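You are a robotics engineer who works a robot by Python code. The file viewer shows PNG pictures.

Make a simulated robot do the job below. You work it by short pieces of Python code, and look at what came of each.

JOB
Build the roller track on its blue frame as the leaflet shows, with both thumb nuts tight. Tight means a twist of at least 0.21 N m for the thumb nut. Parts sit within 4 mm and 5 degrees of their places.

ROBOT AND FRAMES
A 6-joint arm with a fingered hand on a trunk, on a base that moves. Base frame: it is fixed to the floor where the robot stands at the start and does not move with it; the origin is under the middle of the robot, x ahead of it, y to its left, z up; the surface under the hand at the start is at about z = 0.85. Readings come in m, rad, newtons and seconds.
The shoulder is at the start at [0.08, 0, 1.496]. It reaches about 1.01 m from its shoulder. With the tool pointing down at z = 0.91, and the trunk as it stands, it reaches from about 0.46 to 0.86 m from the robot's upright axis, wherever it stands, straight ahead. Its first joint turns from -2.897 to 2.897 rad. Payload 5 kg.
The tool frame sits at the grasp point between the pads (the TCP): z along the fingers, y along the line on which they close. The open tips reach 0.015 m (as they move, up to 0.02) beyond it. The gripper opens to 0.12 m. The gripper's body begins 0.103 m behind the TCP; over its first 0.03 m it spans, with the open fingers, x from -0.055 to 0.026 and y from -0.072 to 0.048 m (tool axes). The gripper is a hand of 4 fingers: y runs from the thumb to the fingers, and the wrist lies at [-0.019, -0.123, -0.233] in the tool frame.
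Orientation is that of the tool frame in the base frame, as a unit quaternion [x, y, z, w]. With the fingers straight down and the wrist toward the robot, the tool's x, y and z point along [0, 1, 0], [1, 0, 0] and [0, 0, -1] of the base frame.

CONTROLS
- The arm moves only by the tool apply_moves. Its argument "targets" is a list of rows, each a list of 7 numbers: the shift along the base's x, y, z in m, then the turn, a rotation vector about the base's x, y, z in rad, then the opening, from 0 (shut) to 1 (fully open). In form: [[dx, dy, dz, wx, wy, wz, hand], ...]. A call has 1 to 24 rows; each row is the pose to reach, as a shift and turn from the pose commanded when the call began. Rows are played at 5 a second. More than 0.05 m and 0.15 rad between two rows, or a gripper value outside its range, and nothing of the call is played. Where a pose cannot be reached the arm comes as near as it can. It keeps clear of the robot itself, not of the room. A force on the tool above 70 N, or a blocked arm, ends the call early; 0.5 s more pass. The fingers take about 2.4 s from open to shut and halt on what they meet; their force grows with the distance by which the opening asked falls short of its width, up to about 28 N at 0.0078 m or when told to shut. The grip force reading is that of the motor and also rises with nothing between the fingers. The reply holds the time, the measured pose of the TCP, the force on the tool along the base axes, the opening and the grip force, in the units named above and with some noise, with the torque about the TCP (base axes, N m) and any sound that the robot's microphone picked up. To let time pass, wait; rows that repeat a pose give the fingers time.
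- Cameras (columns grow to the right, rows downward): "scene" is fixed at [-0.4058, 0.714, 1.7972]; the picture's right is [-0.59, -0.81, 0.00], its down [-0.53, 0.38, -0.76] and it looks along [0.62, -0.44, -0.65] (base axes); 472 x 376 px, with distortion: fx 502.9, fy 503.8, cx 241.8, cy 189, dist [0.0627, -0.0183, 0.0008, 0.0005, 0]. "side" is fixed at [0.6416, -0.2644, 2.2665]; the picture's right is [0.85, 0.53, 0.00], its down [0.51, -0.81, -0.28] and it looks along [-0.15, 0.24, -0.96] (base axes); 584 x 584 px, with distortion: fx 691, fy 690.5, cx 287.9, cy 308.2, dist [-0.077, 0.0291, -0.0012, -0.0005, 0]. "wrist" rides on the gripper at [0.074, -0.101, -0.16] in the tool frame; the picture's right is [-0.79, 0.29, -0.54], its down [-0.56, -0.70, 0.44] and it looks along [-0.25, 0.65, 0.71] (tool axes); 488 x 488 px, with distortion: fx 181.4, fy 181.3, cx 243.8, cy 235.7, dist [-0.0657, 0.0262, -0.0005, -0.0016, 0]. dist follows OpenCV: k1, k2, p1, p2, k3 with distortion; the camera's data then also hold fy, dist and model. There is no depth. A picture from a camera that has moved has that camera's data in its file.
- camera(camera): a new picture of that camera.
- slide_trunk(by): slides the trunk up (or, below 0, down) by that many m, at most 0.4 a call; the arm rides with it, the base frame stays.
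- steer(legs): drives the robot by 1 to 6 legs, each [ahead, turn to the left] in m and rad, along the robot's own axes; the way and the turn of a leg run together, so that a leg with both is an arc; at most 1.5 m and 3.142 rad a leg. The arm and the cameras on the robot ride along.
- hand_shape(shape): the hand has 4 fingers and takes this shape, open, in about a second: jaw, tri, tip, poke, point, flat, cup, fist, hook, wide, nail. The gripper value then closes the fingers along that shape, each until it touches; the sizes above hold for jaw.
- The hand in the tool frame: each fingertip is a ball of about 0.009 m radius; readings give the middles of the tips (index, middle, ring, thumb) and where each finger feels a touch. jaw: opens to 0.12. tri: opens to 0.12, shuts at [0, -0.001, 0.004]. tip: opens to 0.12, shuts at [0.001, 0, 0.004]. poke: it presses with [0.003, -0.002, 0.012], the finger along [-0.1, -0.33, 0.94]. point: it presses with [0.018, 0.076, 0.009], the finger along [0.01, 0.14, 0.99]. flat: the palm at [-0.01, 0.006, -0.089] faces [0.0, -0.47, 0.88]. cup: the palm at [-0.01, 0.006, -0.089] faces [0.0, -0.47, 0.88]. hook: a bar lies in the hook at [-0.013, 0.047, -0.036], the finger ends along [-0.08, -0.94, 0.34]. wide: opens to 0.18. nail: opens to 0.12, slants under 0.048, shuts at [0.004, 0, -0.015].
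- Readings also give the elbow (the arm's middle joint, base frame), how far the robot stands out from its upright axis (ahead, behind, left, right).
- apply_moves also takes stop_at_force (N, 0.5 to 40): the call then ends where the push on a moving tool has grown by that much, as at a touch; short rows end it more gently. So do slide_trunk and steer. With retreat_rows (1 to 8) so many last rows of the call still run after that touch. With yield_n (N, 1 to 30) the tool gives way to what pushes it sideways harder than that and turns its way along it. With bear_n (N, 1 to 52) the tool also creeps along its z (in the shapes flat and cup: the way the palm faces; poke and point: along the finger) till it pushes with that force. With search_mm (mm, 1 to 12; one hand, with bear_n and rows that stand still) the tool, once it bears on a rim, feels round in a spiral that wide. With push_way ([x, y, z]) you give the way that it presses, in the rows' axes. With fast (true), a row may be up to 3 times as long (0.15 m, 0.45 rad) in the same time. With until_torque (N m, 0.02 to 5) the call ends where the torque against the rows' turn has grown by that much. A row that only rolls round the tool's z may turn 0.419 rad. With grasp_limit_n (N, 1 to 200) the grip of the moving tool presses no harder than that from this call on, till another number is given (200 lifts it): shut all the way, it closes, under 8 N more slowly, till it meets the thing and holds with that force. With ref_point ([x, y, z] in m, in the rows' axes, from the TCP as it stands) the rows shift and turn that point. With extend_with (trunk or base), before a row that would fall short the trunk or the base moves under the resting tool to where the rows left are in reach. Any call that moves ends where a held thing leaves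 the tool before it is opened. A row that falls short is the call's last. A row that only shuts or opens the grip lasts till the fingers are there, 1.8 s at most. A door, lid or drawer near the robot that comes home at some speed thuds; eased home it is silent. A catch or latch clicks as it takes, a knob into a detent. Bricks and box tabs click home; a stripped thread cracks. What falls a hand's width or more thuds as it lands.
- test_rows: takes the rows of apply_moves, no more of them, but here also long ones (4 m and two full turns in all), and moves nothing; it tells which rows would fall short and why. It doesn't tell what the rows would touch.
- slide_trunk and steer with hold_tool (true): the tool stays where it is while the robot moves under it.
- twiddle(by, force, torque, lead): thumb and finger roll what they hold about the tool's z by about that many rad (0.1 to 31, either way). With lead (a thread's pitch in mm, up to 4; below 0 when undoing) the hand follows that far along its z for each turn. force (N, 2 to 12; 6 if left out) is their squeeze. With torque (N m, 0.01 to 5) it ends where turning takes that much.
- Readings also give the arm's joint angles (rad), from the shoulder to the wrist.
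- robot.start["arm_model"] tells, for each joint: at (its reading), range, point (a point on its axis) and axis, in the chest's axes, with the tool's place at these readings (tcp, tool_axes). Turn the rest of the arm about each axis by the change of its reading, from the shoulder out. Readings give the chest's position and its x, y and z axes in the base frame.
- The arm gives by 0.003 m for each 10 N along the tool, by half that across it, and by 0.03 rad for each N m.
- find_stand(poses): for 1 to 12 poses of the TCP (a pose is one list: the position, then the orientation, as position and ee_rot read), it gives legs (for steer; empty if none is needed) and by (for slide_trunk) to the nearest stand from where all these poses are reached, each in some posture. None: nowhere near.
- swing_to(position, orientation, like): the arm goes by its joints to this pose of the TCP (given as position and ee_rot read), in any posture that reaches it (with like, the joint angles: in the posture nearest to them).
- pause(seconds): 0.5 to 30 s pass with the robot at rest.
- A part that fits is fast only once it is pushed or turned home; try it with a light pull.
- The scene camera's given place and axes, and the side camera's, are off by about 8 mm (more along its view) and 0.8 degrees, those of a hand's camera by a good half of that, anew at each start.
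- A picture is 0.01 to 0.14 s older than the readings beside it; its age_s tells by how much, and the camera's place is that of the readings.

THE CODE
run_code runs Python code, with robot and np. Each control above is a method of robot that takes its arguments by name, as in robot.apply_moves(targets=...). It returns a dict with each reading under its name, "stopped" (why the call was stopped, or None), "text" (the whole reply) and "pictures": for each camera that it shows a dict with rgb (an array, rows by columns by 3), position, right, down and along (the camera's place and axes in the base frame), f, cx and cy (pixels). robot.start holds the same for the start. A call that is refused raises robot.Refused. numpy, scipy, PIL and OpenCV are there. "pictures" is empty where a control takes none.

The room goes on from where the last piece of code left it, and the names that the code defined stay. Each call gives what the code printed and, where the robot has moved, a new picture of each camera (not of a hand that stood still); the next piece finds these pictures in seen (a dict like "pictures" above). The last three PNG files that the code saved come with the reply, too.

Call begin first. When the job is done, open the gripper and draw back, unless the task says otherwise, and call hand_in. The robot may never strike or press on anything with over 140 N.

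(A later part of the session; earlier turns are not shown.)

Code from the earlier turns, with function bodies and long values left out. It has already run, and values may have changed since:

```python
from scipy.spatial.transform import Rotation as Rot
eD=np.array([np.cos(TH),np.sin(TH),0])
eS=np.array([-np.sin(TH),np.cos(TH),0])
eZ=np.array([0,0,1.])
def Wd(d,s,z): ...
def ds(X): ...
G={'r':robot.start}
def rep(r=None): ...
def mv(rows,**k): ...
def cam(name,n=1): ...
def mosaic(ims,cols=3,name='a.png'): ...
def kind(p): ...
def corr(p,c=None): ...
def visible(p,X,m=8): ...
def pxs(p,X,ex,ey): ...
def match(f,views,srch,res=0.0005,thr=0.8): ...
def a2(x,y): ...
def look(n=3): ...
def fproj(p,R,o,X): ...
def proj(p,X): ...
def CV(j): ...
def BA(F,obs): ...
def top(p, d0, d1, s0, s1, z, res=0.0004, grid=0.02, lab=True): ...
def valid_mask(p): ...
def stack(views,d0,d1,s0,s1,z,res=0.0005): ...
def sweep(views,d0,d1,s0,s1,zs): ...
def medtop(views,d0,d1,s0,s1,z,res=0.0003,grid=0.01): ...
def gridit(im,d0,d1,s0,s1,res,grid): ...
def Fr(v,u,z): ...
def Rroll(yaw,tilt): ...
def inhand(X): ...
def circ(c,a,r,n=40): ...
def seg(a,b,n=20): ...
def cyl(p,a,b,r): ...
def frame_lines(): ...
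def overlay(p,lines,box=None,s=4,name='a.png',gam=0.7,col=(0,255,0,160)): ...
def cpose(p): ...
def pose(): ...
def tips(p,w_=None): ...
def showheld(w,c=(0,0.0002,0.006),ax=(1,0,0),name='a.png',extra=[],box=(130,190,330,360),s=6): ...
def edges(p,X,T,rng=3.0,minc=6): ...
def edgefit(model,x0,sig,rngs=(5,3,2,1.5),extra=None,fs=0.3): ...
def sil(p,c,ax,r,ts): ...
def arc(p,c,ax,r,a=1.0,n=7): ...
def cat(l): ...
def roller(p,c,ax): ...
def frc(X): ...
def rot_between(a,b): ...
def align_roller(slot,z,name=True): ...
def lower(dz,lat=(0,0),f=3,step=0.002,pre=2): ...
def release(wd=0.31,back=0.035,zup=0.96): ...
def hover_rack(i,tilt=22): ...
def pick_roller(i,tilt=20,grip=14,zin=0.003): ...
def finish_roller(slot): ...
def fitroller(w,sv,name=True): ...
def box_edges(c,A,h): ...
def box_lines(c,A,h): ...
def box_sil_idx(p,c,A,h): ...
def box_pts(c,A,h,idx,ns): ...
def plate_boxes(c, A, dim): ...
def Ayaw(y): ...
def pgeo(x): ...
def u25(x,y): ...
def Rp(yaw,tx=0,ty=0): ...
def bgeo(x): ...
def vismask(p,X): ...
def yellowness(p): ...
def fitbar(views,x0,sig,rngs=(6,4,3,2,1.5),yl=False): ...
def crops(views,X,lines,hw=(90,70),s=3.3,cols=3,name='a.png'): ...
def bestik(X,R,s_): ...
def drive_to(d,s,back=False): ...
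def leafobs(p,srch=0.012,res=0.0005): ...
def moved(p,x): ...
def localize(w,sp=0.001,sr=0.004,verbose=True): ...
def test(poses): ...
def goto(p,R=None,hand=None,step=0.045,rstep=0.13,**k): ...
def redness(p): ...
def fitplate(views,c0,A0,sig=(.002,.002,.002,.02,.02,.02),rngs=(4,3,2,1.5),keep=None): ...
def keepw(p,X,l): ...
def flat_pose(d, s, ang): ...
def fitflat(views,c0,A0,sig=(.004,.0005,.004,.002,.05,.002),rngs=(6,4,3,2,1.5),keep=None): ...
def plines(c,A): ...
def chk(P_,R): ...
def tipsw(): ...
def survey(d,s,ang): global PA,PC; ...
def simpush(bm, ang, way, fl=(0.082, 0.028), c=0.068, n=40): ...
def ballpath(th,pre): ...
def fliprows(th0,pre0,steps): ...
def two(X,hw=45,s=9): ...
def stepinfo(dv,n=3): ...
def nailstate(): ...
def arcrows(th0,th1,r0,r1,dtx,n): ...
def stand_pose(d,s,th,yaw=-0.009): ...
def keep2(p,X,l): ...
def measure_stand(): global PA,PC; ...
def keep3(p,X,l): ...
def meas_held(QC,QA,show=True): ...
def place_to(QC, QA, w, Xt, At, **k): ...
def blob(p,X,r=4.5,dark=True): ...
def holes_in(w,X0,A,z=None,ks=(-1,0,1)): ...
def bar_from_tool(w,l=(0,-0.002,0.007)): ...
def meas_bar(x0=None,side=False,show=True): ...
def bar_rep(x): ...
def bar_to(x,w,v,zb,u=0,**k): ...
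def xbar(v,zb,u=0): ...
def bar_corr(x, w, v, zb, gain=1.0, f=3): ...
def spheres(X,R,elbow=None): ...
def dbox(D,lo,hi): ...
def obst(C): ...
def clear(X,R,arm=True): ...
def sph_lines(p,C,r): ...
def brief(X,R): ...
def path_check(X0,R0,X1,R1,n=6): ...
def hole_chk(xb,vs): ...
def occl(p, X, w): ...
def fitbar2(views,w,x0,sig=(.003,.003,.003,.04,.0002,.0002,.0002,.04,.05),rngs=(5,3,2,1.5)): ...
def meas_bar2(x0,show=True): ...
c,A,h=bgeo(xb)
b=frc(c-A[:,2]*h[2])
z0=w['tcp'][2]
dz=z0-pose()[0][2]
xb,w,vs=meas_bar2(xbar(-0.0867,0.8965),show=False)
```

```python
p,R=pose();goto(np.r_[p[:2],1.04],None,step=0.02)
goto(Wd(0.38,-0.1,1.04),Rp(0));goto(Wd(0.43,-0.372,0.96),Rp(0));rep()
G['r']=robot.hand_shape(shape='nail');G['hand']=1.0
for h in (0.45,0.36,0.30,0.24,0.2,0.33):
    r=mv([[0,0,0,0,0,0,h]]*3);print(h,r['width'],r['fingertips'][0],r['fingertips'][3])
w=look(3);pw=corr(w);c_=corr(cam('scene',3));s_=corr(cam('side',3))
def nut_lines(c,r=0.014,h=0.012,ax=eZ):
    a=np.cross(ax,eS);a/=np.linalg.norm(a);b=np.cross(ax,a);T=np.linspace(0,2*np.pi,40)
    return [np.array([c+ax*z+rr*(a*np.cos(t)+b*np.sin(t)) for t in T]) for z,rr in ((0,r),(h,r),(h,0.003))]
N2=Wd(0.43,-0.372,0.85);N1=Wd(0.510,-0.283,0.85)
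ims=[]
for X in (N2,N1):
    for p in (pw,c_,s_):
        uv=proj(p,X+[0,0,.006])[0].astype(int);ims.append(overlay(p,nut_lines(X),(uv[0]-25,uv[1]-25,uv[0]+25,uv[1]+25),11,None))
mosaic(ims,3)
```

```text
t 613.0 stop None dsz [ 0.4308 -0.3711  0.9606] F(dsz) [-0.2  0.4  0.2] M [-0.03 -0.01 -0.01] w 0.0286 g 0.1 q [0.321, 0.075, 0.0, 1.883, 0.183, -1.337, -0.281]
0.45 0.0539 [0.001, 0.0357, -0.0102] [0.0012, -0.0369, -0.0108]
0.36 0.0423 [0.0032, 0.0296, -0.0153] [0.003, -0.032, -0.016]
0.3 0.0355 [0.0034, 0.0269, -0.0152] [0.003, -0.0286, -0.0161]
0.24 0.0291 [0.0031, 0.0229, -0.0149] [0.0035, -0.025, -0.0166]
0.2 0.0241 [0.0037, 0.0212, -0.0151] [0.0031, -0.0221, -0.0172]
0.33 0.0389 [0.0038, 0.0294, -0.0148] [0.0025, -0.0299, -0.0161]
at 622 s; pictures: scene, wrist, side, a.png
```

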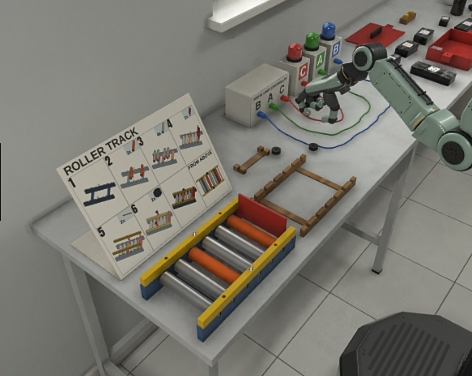

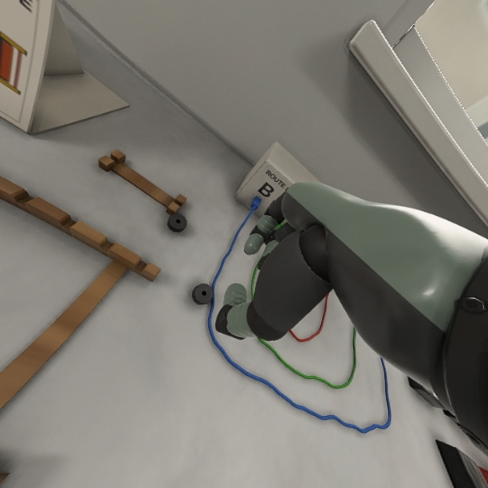

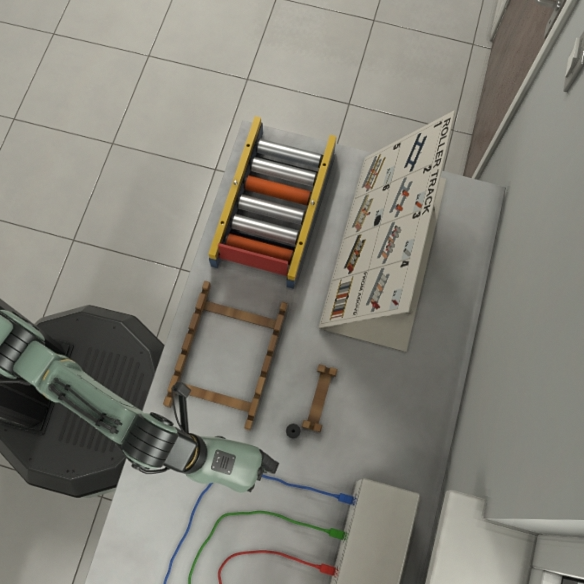

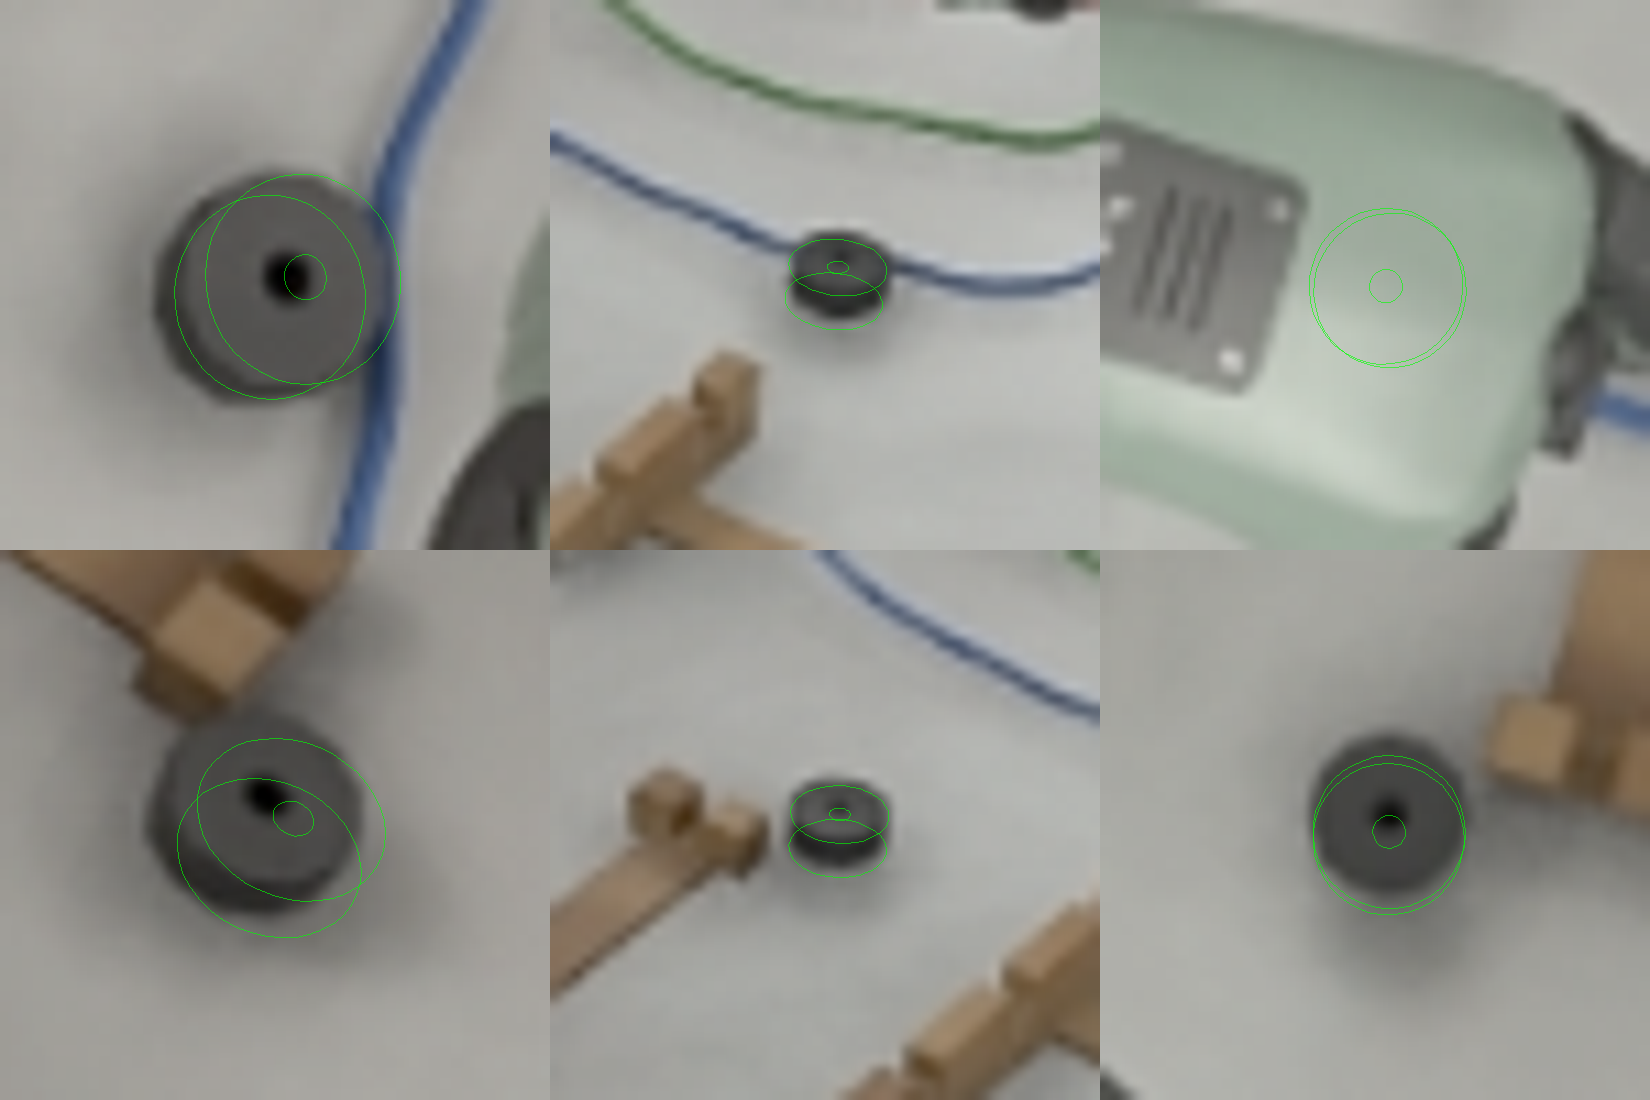

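```python
def ngeo(x):
    A=Rot.from_rotvec(x[5]*eD+x[6]*eS).as_matrix();return Wd(*x[:3]),A[:,2],x[3],x[4]
def nut_sil(p,x,ang=None,n=36):
    c,ax,r,h=ngeo(x);a=np.cross(eS,ax);a/=np.linalg.norm(a);b=np.cross(ax,a)
    T=np.linspace(0,2*np.pi,n,endpoint=False);N=np.outer(np.cos(T),a)+np.outer(np.sin(T),b);TT=np.cross(ax,N)
    if ang is None:
        v=p['position']-c;v/=np.linalg.norm(v);vh=v-ax*(v@ax);vh/=np.linalg.norm(vh);k=N@vh;ang=(k>0.15,k<-0.15)
    return np.r_[(c+r*N-ax*h)[ang[0]],(c+r*N)[ang[1]]],np.r_[TT[ang[0]],TT[ang[1]]],ang
def darkness(p):
    a=p['rgb'].astype(float).max(-1);q=dict(p);q['rgb']=np.repeat(a[...,None],3,-1);return q
def fitnut(views,x0,sig,keep=None,rngs=(3,2,1.5,1.5),hole=True):
    # x: centre of top face (d,s,z), r, h, tilts
    x=np.array(x0,float);vs=[darkness(p) for p in views]
    for it in range(2):
        AN=[nut_sil(p,x)[2] for p in vs];MK=[keep(p,nut_sil(p,x,a)[0]) if keep else np.ones(a[0].sum()+a[1].sum(),bool) for p,a in zip(vs,AN)]
        def model(x):
            o=[]
            for p,a,m in zip(vs,AN,MK):
                X,T,_=nut_sil(p,x,a);o.append((p,X[m],T[m]))
            return o
        HO=[(p,blob(p,Wd(*x[:3]),0.0055*p['f']/np.linalg.norm(p['position']-Wd(*x[:3]))+0.7)[0]) for p in views if hole and kind(p)!='scene']
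        ex=lambda x:np.concatenate([np.zeros(1)]+[(proj(p,Wd(*x[:3]))[0]-uv)/0.3 for p,uv in HO])
        x,e=edgefit(model,x,np.array(sig),rngs,extra=ex);rngs=rngs[-2:]
    print('nut',x,round(e,2),[(proj(p,Wd(*x[:3]))[0]-uv).round(1) for p,uv in HO]);return x
def nlines(x):
    c,ax,r,h=ngeo(x);return nut_lines(c-ax*h,r,h,ax)
xn1=fitnut([pw,c_,s_],[0.511,-0.279,0.86,0.015,0.01,0,0],[.003,.003,.003,.002,.003,1e-4,1e-4])
pw1=pw
goto(Wd(0.431,-0.371,0.885),Rp(0),step=0.015);rep()
w=look(3);pw=corr(w);c2=corr(cam('scene',3))
xn2=fitnut([pw1,c_],[0.431,-0.371,0.86,0.015,0.01,0,0],[.003,.003,.003,.002,.003,1e-4,1e-4])
crops([pw,c2,pw1],ngeo(xn2)[0],nlines(xn2),hw=(40,40),s=8,cols=3)
```

```text
nut [ 0.5087 -0.2797  0.8663  0.0144  0.0101  0.     -0.    ] 0.1 [array([1.1, 0.1]), array([-0.2, -0.4])]
t 623.7 stop None dsz [ 0.4313 -0.3724  0.8856] F(dsz) [0.1 0.1 0. ] M [-0.04  0.02  0.01] w 0.0389 g 0.0 q [0.321, 0.049, 0.0, 1.691, 0.195, -1.122, -0.325]
nut [ 0.4262 -0.3682  0.8684  0.0145  0.0101  0.     -0.    ] 0.09 [array([0.1, 0.1])]
at 624 s; pictures: scene, wrist, side, a.png
```

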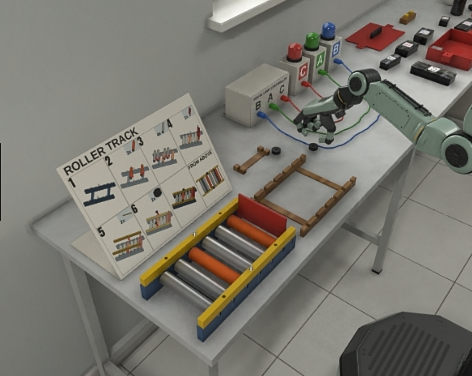

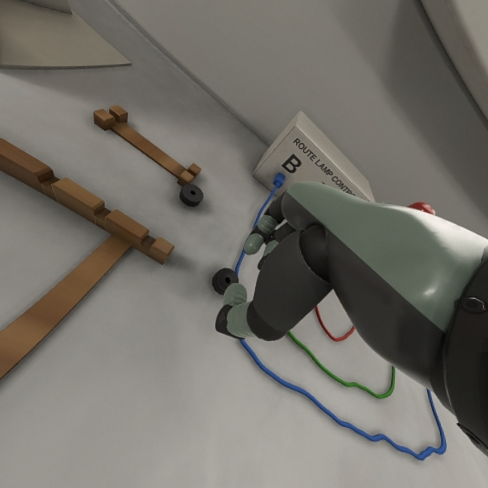

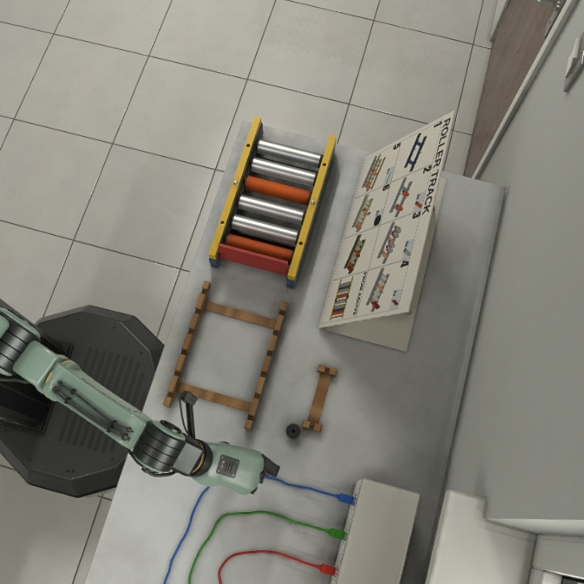

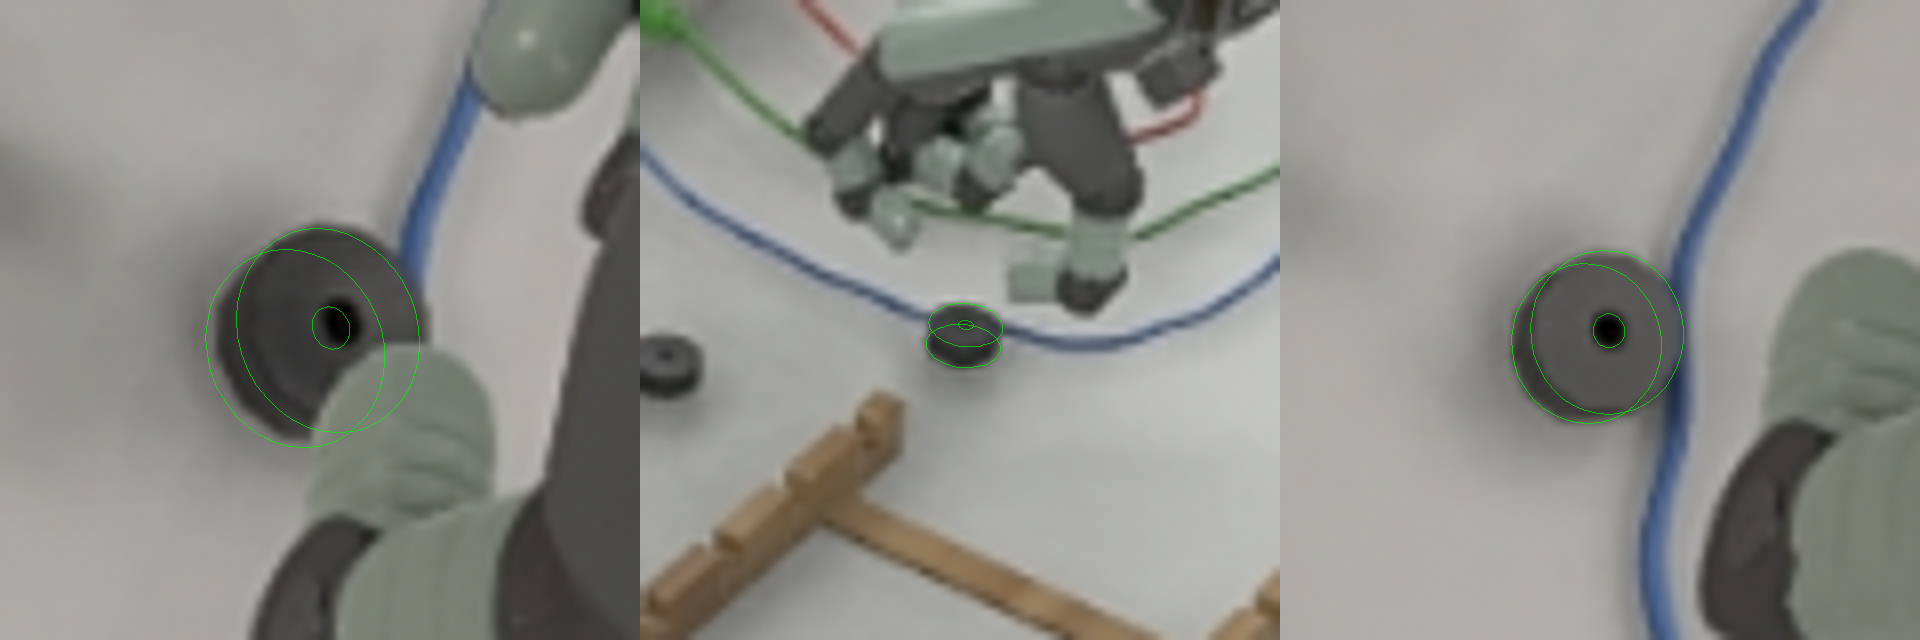

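```python
goto(Wd(0.428,-0.369,0.93),Rp(0),step=0.015)
G['r']=robot.hand_shape(shape='tip');G['hand']=1.0
r=mv([[0,0,0,0,0,0,0.42]]*3);print(r['width'],r['fingertips'])
wa=corr(look(3))
goto(Wd(0.405,-0.375,0.90),Rp(0),step=0.015);wb=corr(look(3))
goto(Wd(0.43,-0.40,0.90),Rp(0),step=0.015);wc=corr(look(3));c2=corr(cam('scene',3));s2=corr(cam('side',3))
for vs_ in ([pw1,wa,wb,wc],[pw1,wa,wb,wc,c_],[wb,wc,c_]):
    xn2=fitnut(vs_,[0.4275,-0.369,0.867,0.0145,0.01,0,0],[.003,.003,.003,.002,.003,1e-4,1e-4],keep=lambda p,X:vismask(p,X))
for vs_ in ([pw1,pw,wa,wb,wc],[pw1,pw,wa,wb,wc,c_,s_]):
    xn1=fitnut(vs_,xn1,[.003,.003,.003,.002,.003,1e-4,1e-4])
crops([wa,wb,wc,c2],ngeo(xn2)[0],nlines(xn2),hw=(30,30),s=8,cols=4)
crops([pw,wb,wc,c2],ngeo(xn1)[0],[],hw=(24,24),s=10,cols=4,name='b.png')
```

```text
0.0497 [[-0.0006, 0.0347, 0.0044], [-0.0107, -0.0039, -0.0548], [-0.033, -0.0081, -0.0651], [0.0006, -0.0349, 0.003]]
nut [ 0.4252 -0.368   0.873   0.014   0.0128  0.     -0.    ] 0.32 [array([0.9, 0. ]), array([ 0.3, -0.4]), array([ 1.1, -0.1]), array([-1.2,  0.4])]
nut [ 0.4274 -0.3693  0.8675  0.0148  0.01    0.     -0.    ] 0.31 [array([ 0.9, -0.1]), array([-0. , -0.3]), array([0.5, 0.4]), array([-1.2,  0.9])]
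nut [ 0.4296 -0.3704  0.8658  0.0148  0.01    0.     -0.    ] 0.2 [array([ 1.1, -0.1]), array([-0.1,  0.2])]
nut [ 0.5051 -0.2797  0.8713  0.014   0.0114  0.     -0.    ] 0.29 [array([0.8, 0. ]), array([-0.2, -0.1]), array([ 0. , -0.5]), array([ 0.6, -0.1]), array([-1.3, -0.2])]
nut [ 0.5088 -0.2795  0.8673  0.0143  0.011   0.     -0.    ] 0.24 [array([ 1.1, -0.3]), array([-0.1,  0.2]), array([ 0.3, -0.7]), array([0.6, 0.2]), array([-0.7,  0.2]), array([-0.2, -0.6])]
at 632 s; pictures: scene, wrist, side, a.png, b.png
```

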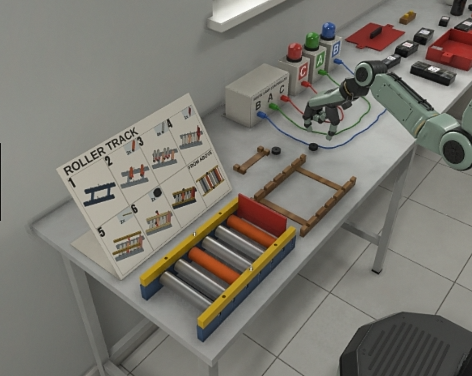

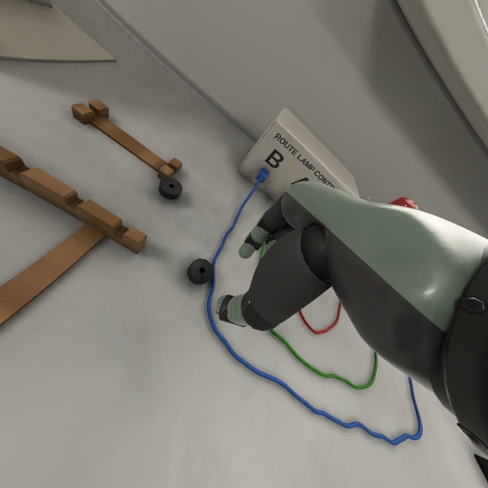

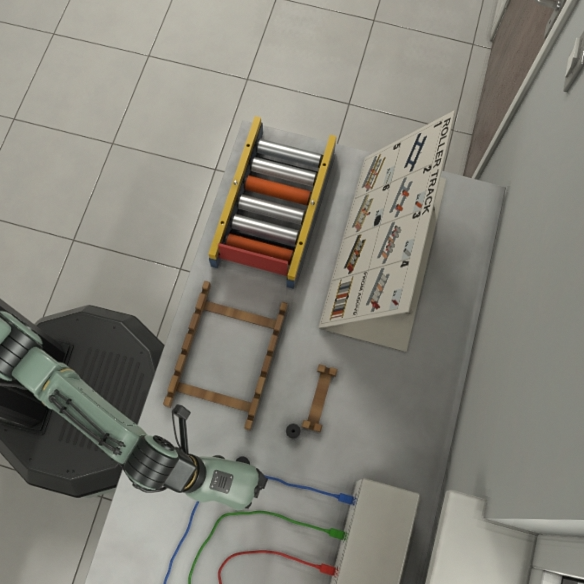

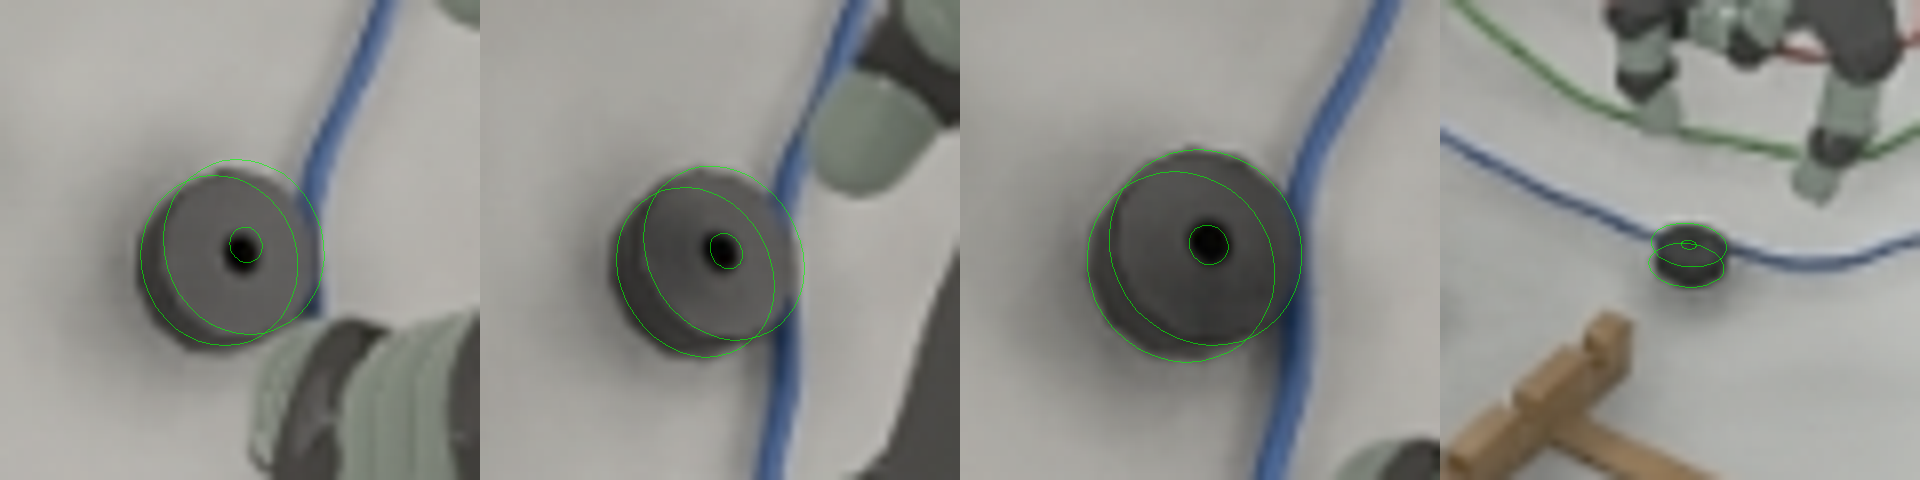

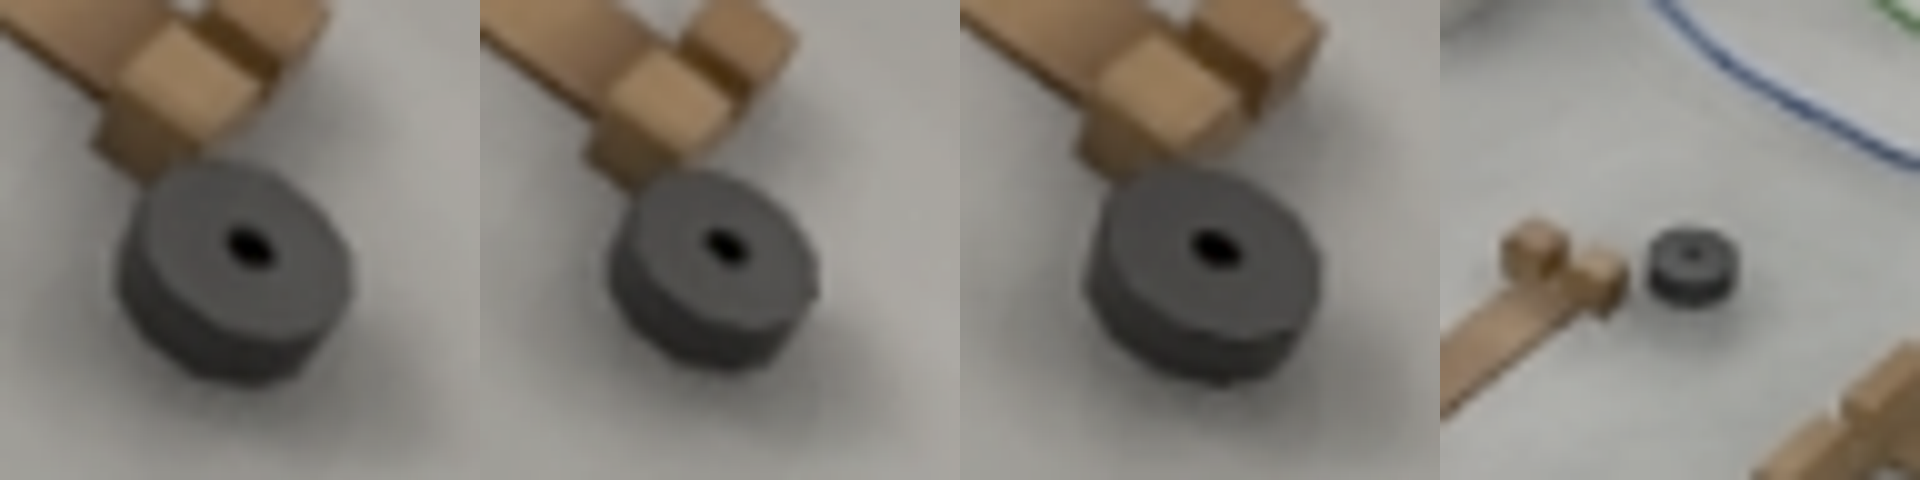

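```python
def pose_avg(n=4):
    ps=[pose() for i in range(n)];return np.mean([p for p,R in ps],0),Rot.from_matrix([R for p,R in ps]).mean().as_matrix()
def nut_tool(x0,zfix=True,n=3,show=None):
    w=look(n);p=corr(w)
    x=fitnut([p],x0,[.004,.004,1e-5 if zfix else .003,1e-5,1e-5,1e-5,1e-5],keep=lambda p,X:vismask(p,X),rngs=(4,3,2,1.5));x[2:5]=x0[2:5] if zfix else x[2:5]
    P_,R=cpose(w);l=R.T@(ngeo(x)[0]-P_);print('nut top in tool',l);return x,l,p
RN=Rp(0,-2.5,0)
goto(Wd(0.428,-0.3695,0.90),RN,step=0.012)
goto(Wd(0.428,-0.3695,0.870),RN,step=0.005,stop_at_force=2);rep()
xn2[2:5]=[0.867,0.0146,0.010]
xn2,l,pw=nut_tool(xn2);print(tipsw(),G['r']['fingertips'])
crops([pw,corr(cam('scene',3))],ngeo(xn2)[0],nlines(xn2),hw=(45,45),s=10,cols=2)
```

```text
t 635.1 stop None dsz [ 0.4275 -0.3701  0.8694] F(dsz) [-0.5  0.3  0.2] M [-0.01  0.01  0.06] w 0.0497 g 0.0 q [0.325, 0.009, 0.0, 1.674, 0.222, -1.023, -0.349]
nut [ 0.4291 -0.37    0.867   0.0146  0.01    0.     -0.    ] 0.04 [array([-0.2,  0.1])]
nut top in tool [-0.0003  0.0009  0.0036]
[[ 0.463  -0.3703  0.8678]
 [ 0.4216 -0.3805  0.9251]
 [ 0.4169 -0.4028  0.9351]
 [ 0.3934 -0.3691  0.8659]] [[-0.0006, 0.0347, 0.0044], [-0.0107, -0.0039, -0.0548], [-0.033, -0.0081, -0.0651], [0.0006, -0.0349, 0.003]]
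at 636 s; pictures: scene, wrist, side, a.png
```

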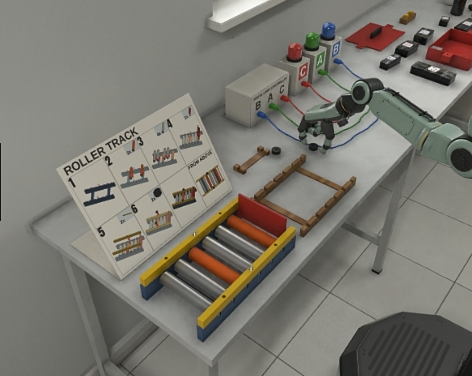

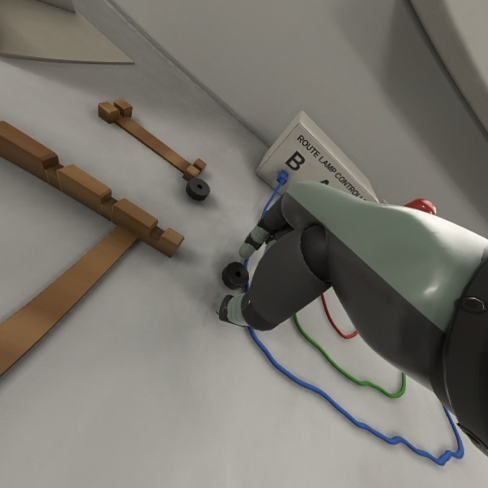

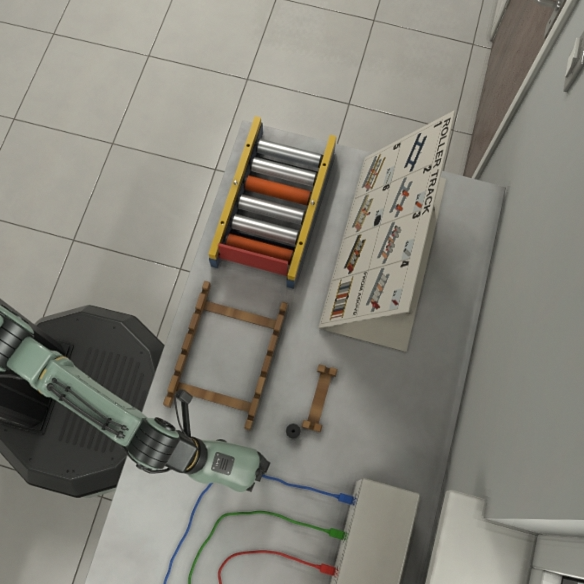

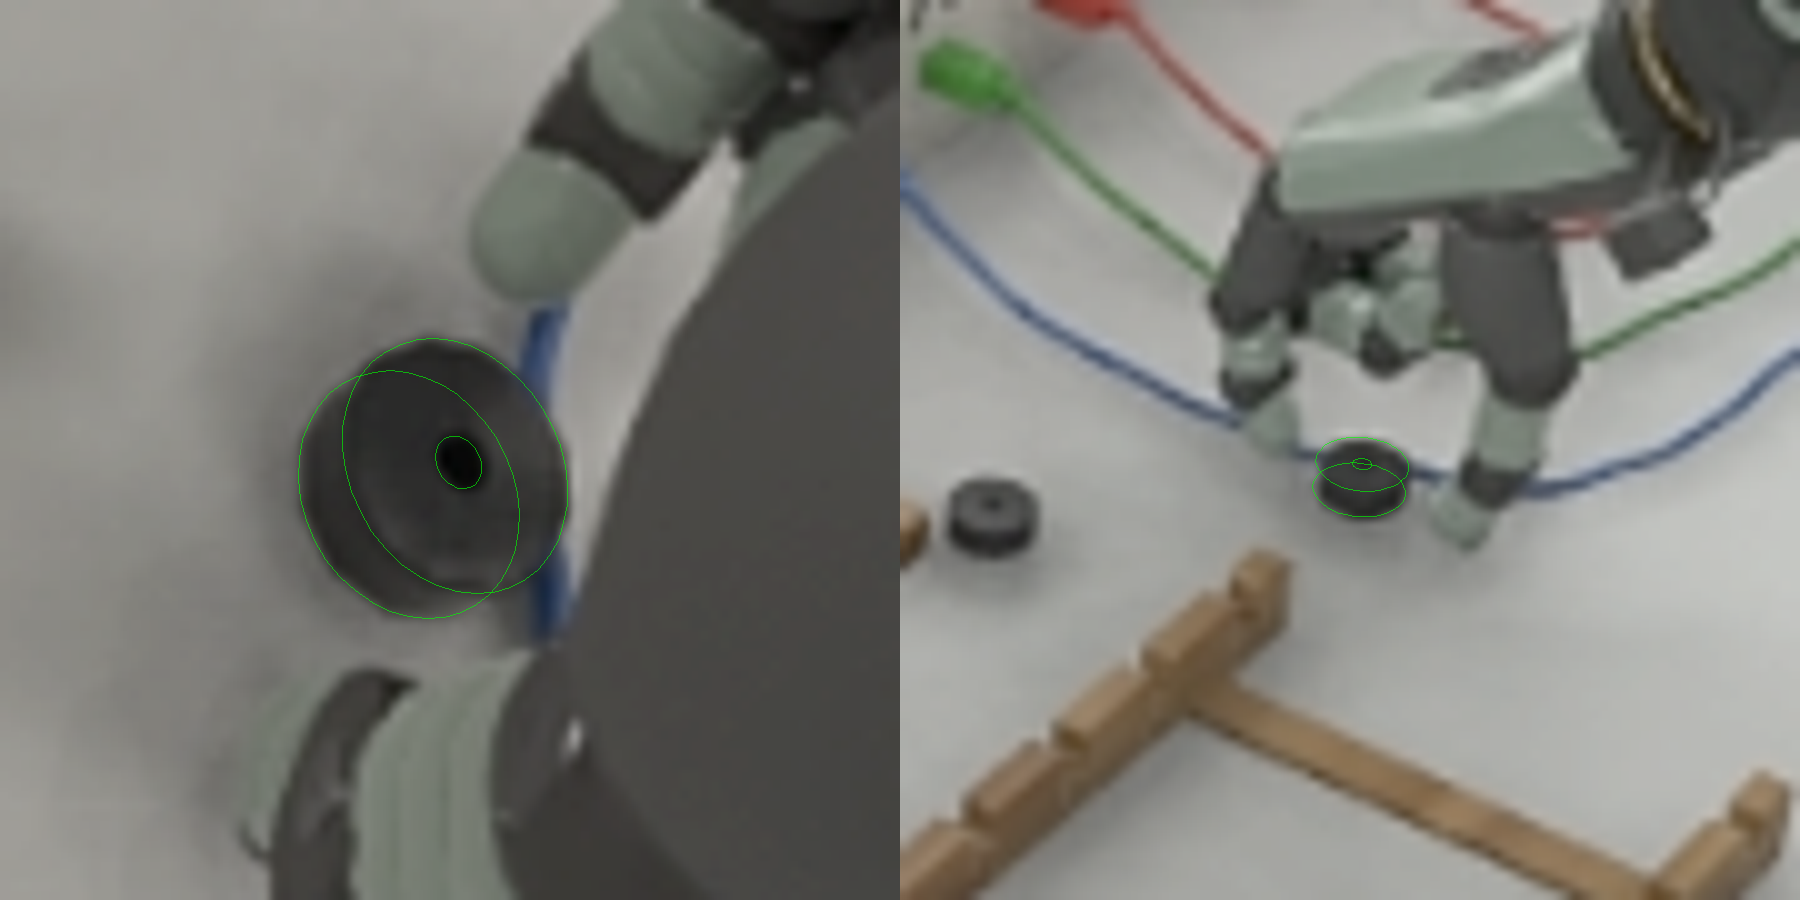

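```python
P_,R=pose();dl=R@np.array([-0.001,0.0015,0]);dl[2]=0
r=mv([np.r_[dl,0,0,0,0.33]]*2);print(r['width'],r['fingertips'])
lower(0.006,f=1.5,step=0.001);print(G['r'].get('touch'),ds(pose_avg()[0]))
xn2,l,pw=nut_tool(xn2);print(tipsw(),G['r']['fingertips'],ds(G['r']['mean force']))
crops([pw,corr(cam('scene',3))],ngeo(xn2)[0],nlines(xn2),hw=(45,45),s=10,cols=2)
```

```text
0.0401 [[-0.0001, 0.0279, 0.005], [-0.0108, -0.0039, -0.0563], [-0.0336, -0.0085, -0.0659], [0.0003, -0.0301, 0.0023]]
t 638.0 stop stopped in row 6: the force on the tool changed by as much as was asked; the commanded pose now lies on the row's line, as far along as the tool got dsz [ 0.4284 -0.3726  0.8666] F(dsz) [-1.   0.5  3. ] M [0.03 0.05 0.  ] w 0.0377 g 0.0 q [0.328, 0.014, 0.0, 1.66, 0.225, -1.018, -0.354]
[None, None, None, [0.0046, -0.0337, 0.0155]] [ 0.4283 -0.3704  0.867 ]
nut [ 0.4279 -0.3689  0.867   0.0146  0.01    0.     -0.    ] 0.05 [array([-0.1,  0.1])]
nut top in tool [ 0.0013 -0.0004 -0.    ]
[[ 0.4573 -0.3705  0.8635]
 [ 0.4214 -0.3812  0.9218]
 [ 0.4172 -0.4029  0.9313]
 [ 0.3983 -0.3707  0.8618]] [[-0.0002, 0.0289, 0.0048], [-0.0109, -0.0044, -0.0551], [-0.0326, -0.0081, -0.0648], [-0.0005, -0.0301, 0.0039]] [-0.3501 -0.1257  2.17  ]
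at 639 s; pictures: scene, wrist, side, a.png
```

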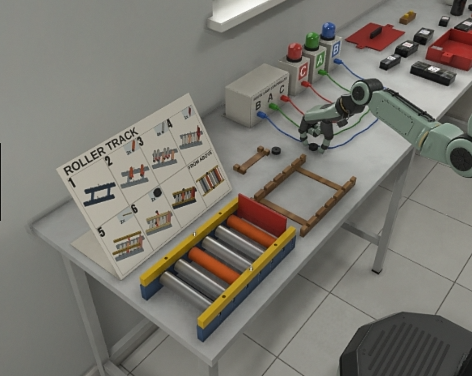

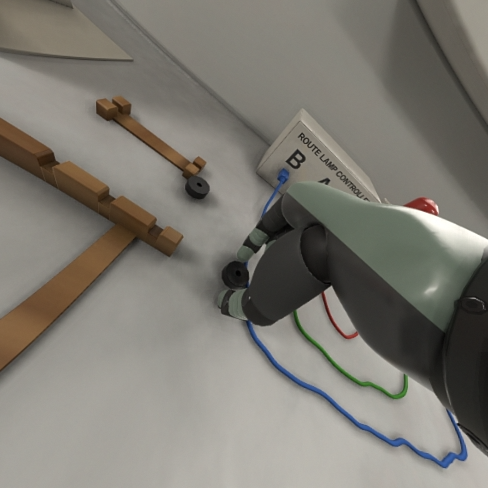

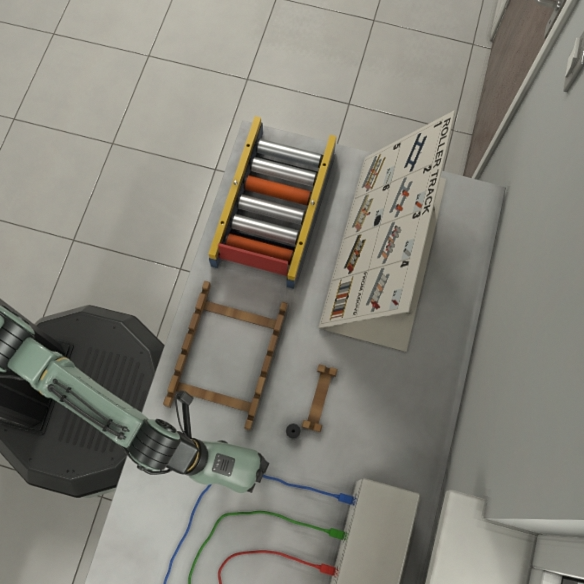

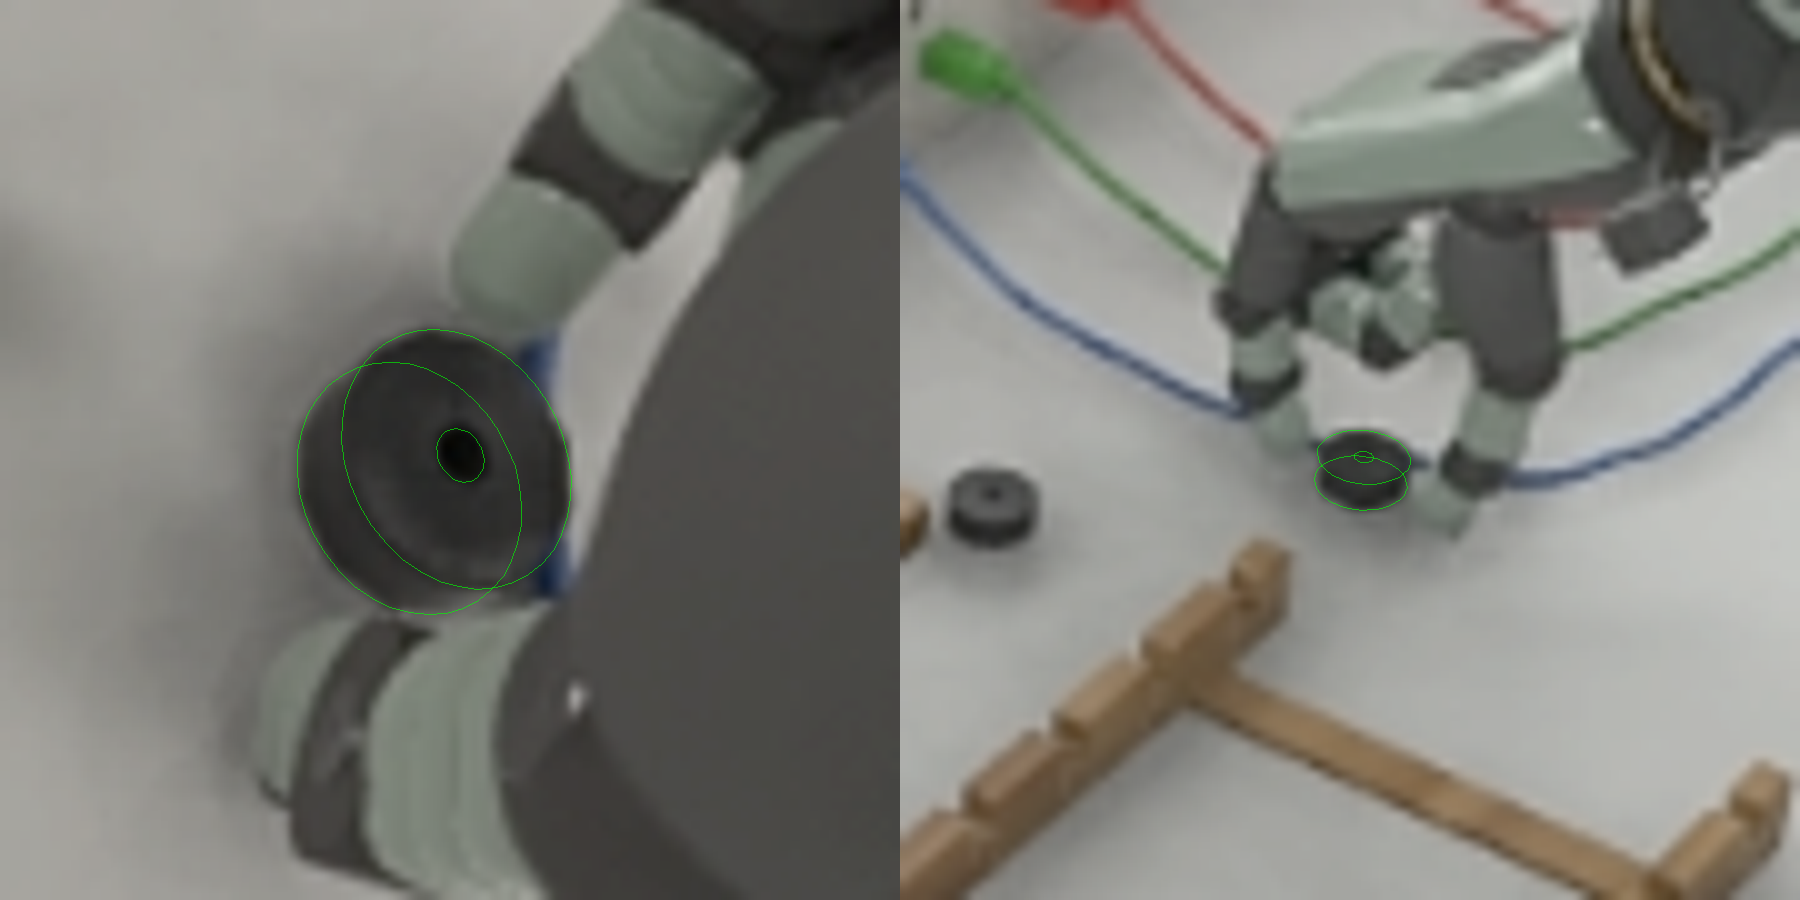

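```python
P_,R=pose();rv=R[:,0]*np.radians(1.0)
mv([np.r_[0.0008*eS+[0,0,0.0003],rv,0.33]]*2);rep()
mv([[0,0,0,0,0,0,0.0]]*3,grasp_limit_n=6);rep();print(G['r']['fingertips'],G['r'].get('touch'))
wA=corr(look(2))
mv([[0,0,0.004*(i+1),0,0,0,0] for i in range(8)]);rep();print(G['r']['fingertips'],G['r'].get('touch'))
wB=corr(look(3));c2=corr(cam('scene',3));P_,R=pose()
uv=proj(c2,P_)[0].astype(int)
mosaic([overlay(wA,[],(195,235,275,315),8,None),overlay(wB,[],(195,235,275,315),8,None),overlay(c2,[],(uv[0]-20,uv[1]-20,uv[0]+20,uv[1]+20),16,None)],3)
```

```text
t 639.3 stop None dsz [ 0.4289 -0.3692  0.8679] F(dsz) [-0.3 -0.5  0. ] M [0.01 0.03 0.  ] w 0.0394 g 0.1 q [0.323, 0.026, 0.0, 1.655, 0.213, -1.045, -0.339]
t 640.8 stop None dsz [ 0.4288 -0.3692  0.8678] F(dsz) [ 0.1 -0.8  0.3] M [-0.04 -0.02  0.  ] w 0.0234 g 6.2 q [0.323, 0.026, 0.0, 1.655, 0.213, -1.044, -0.339]
[[0.0014, 0.0188, 0.0049], [-0.0117, -0.0058, -0.0629], [-0.0332, -0.0081, -0.0716], [0.0005, -0.0242, 0.0037]] [[-0.0007, 0.0127, 0.0056], None, None, [0.0023, -0.016, 0.0035]]
t 643.3 stop None dsz [ 0.4286 -0.3709  0.8976] F(dsz) [0.7 0.7 1. ] M [-0.01 -0.02 -0.01] w 0.0234 g 5.5 q [0.321, 0.028, 0.0, 1.744, 0.202, -1.133, -0.318]
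[[0.0014, 0.0188, 0.0049], [-0.0111, -0.0028, -0.0697], [-0.0329, -0.0047, -0.077], [0.0005, -0.0242, 0.0037]] [[-0.0005, 0.0122, 0.0044], None, None, [0.0027, -0.016, 0.0037]]
at 644 s; pictures: scene, wrist, side, a.png
```

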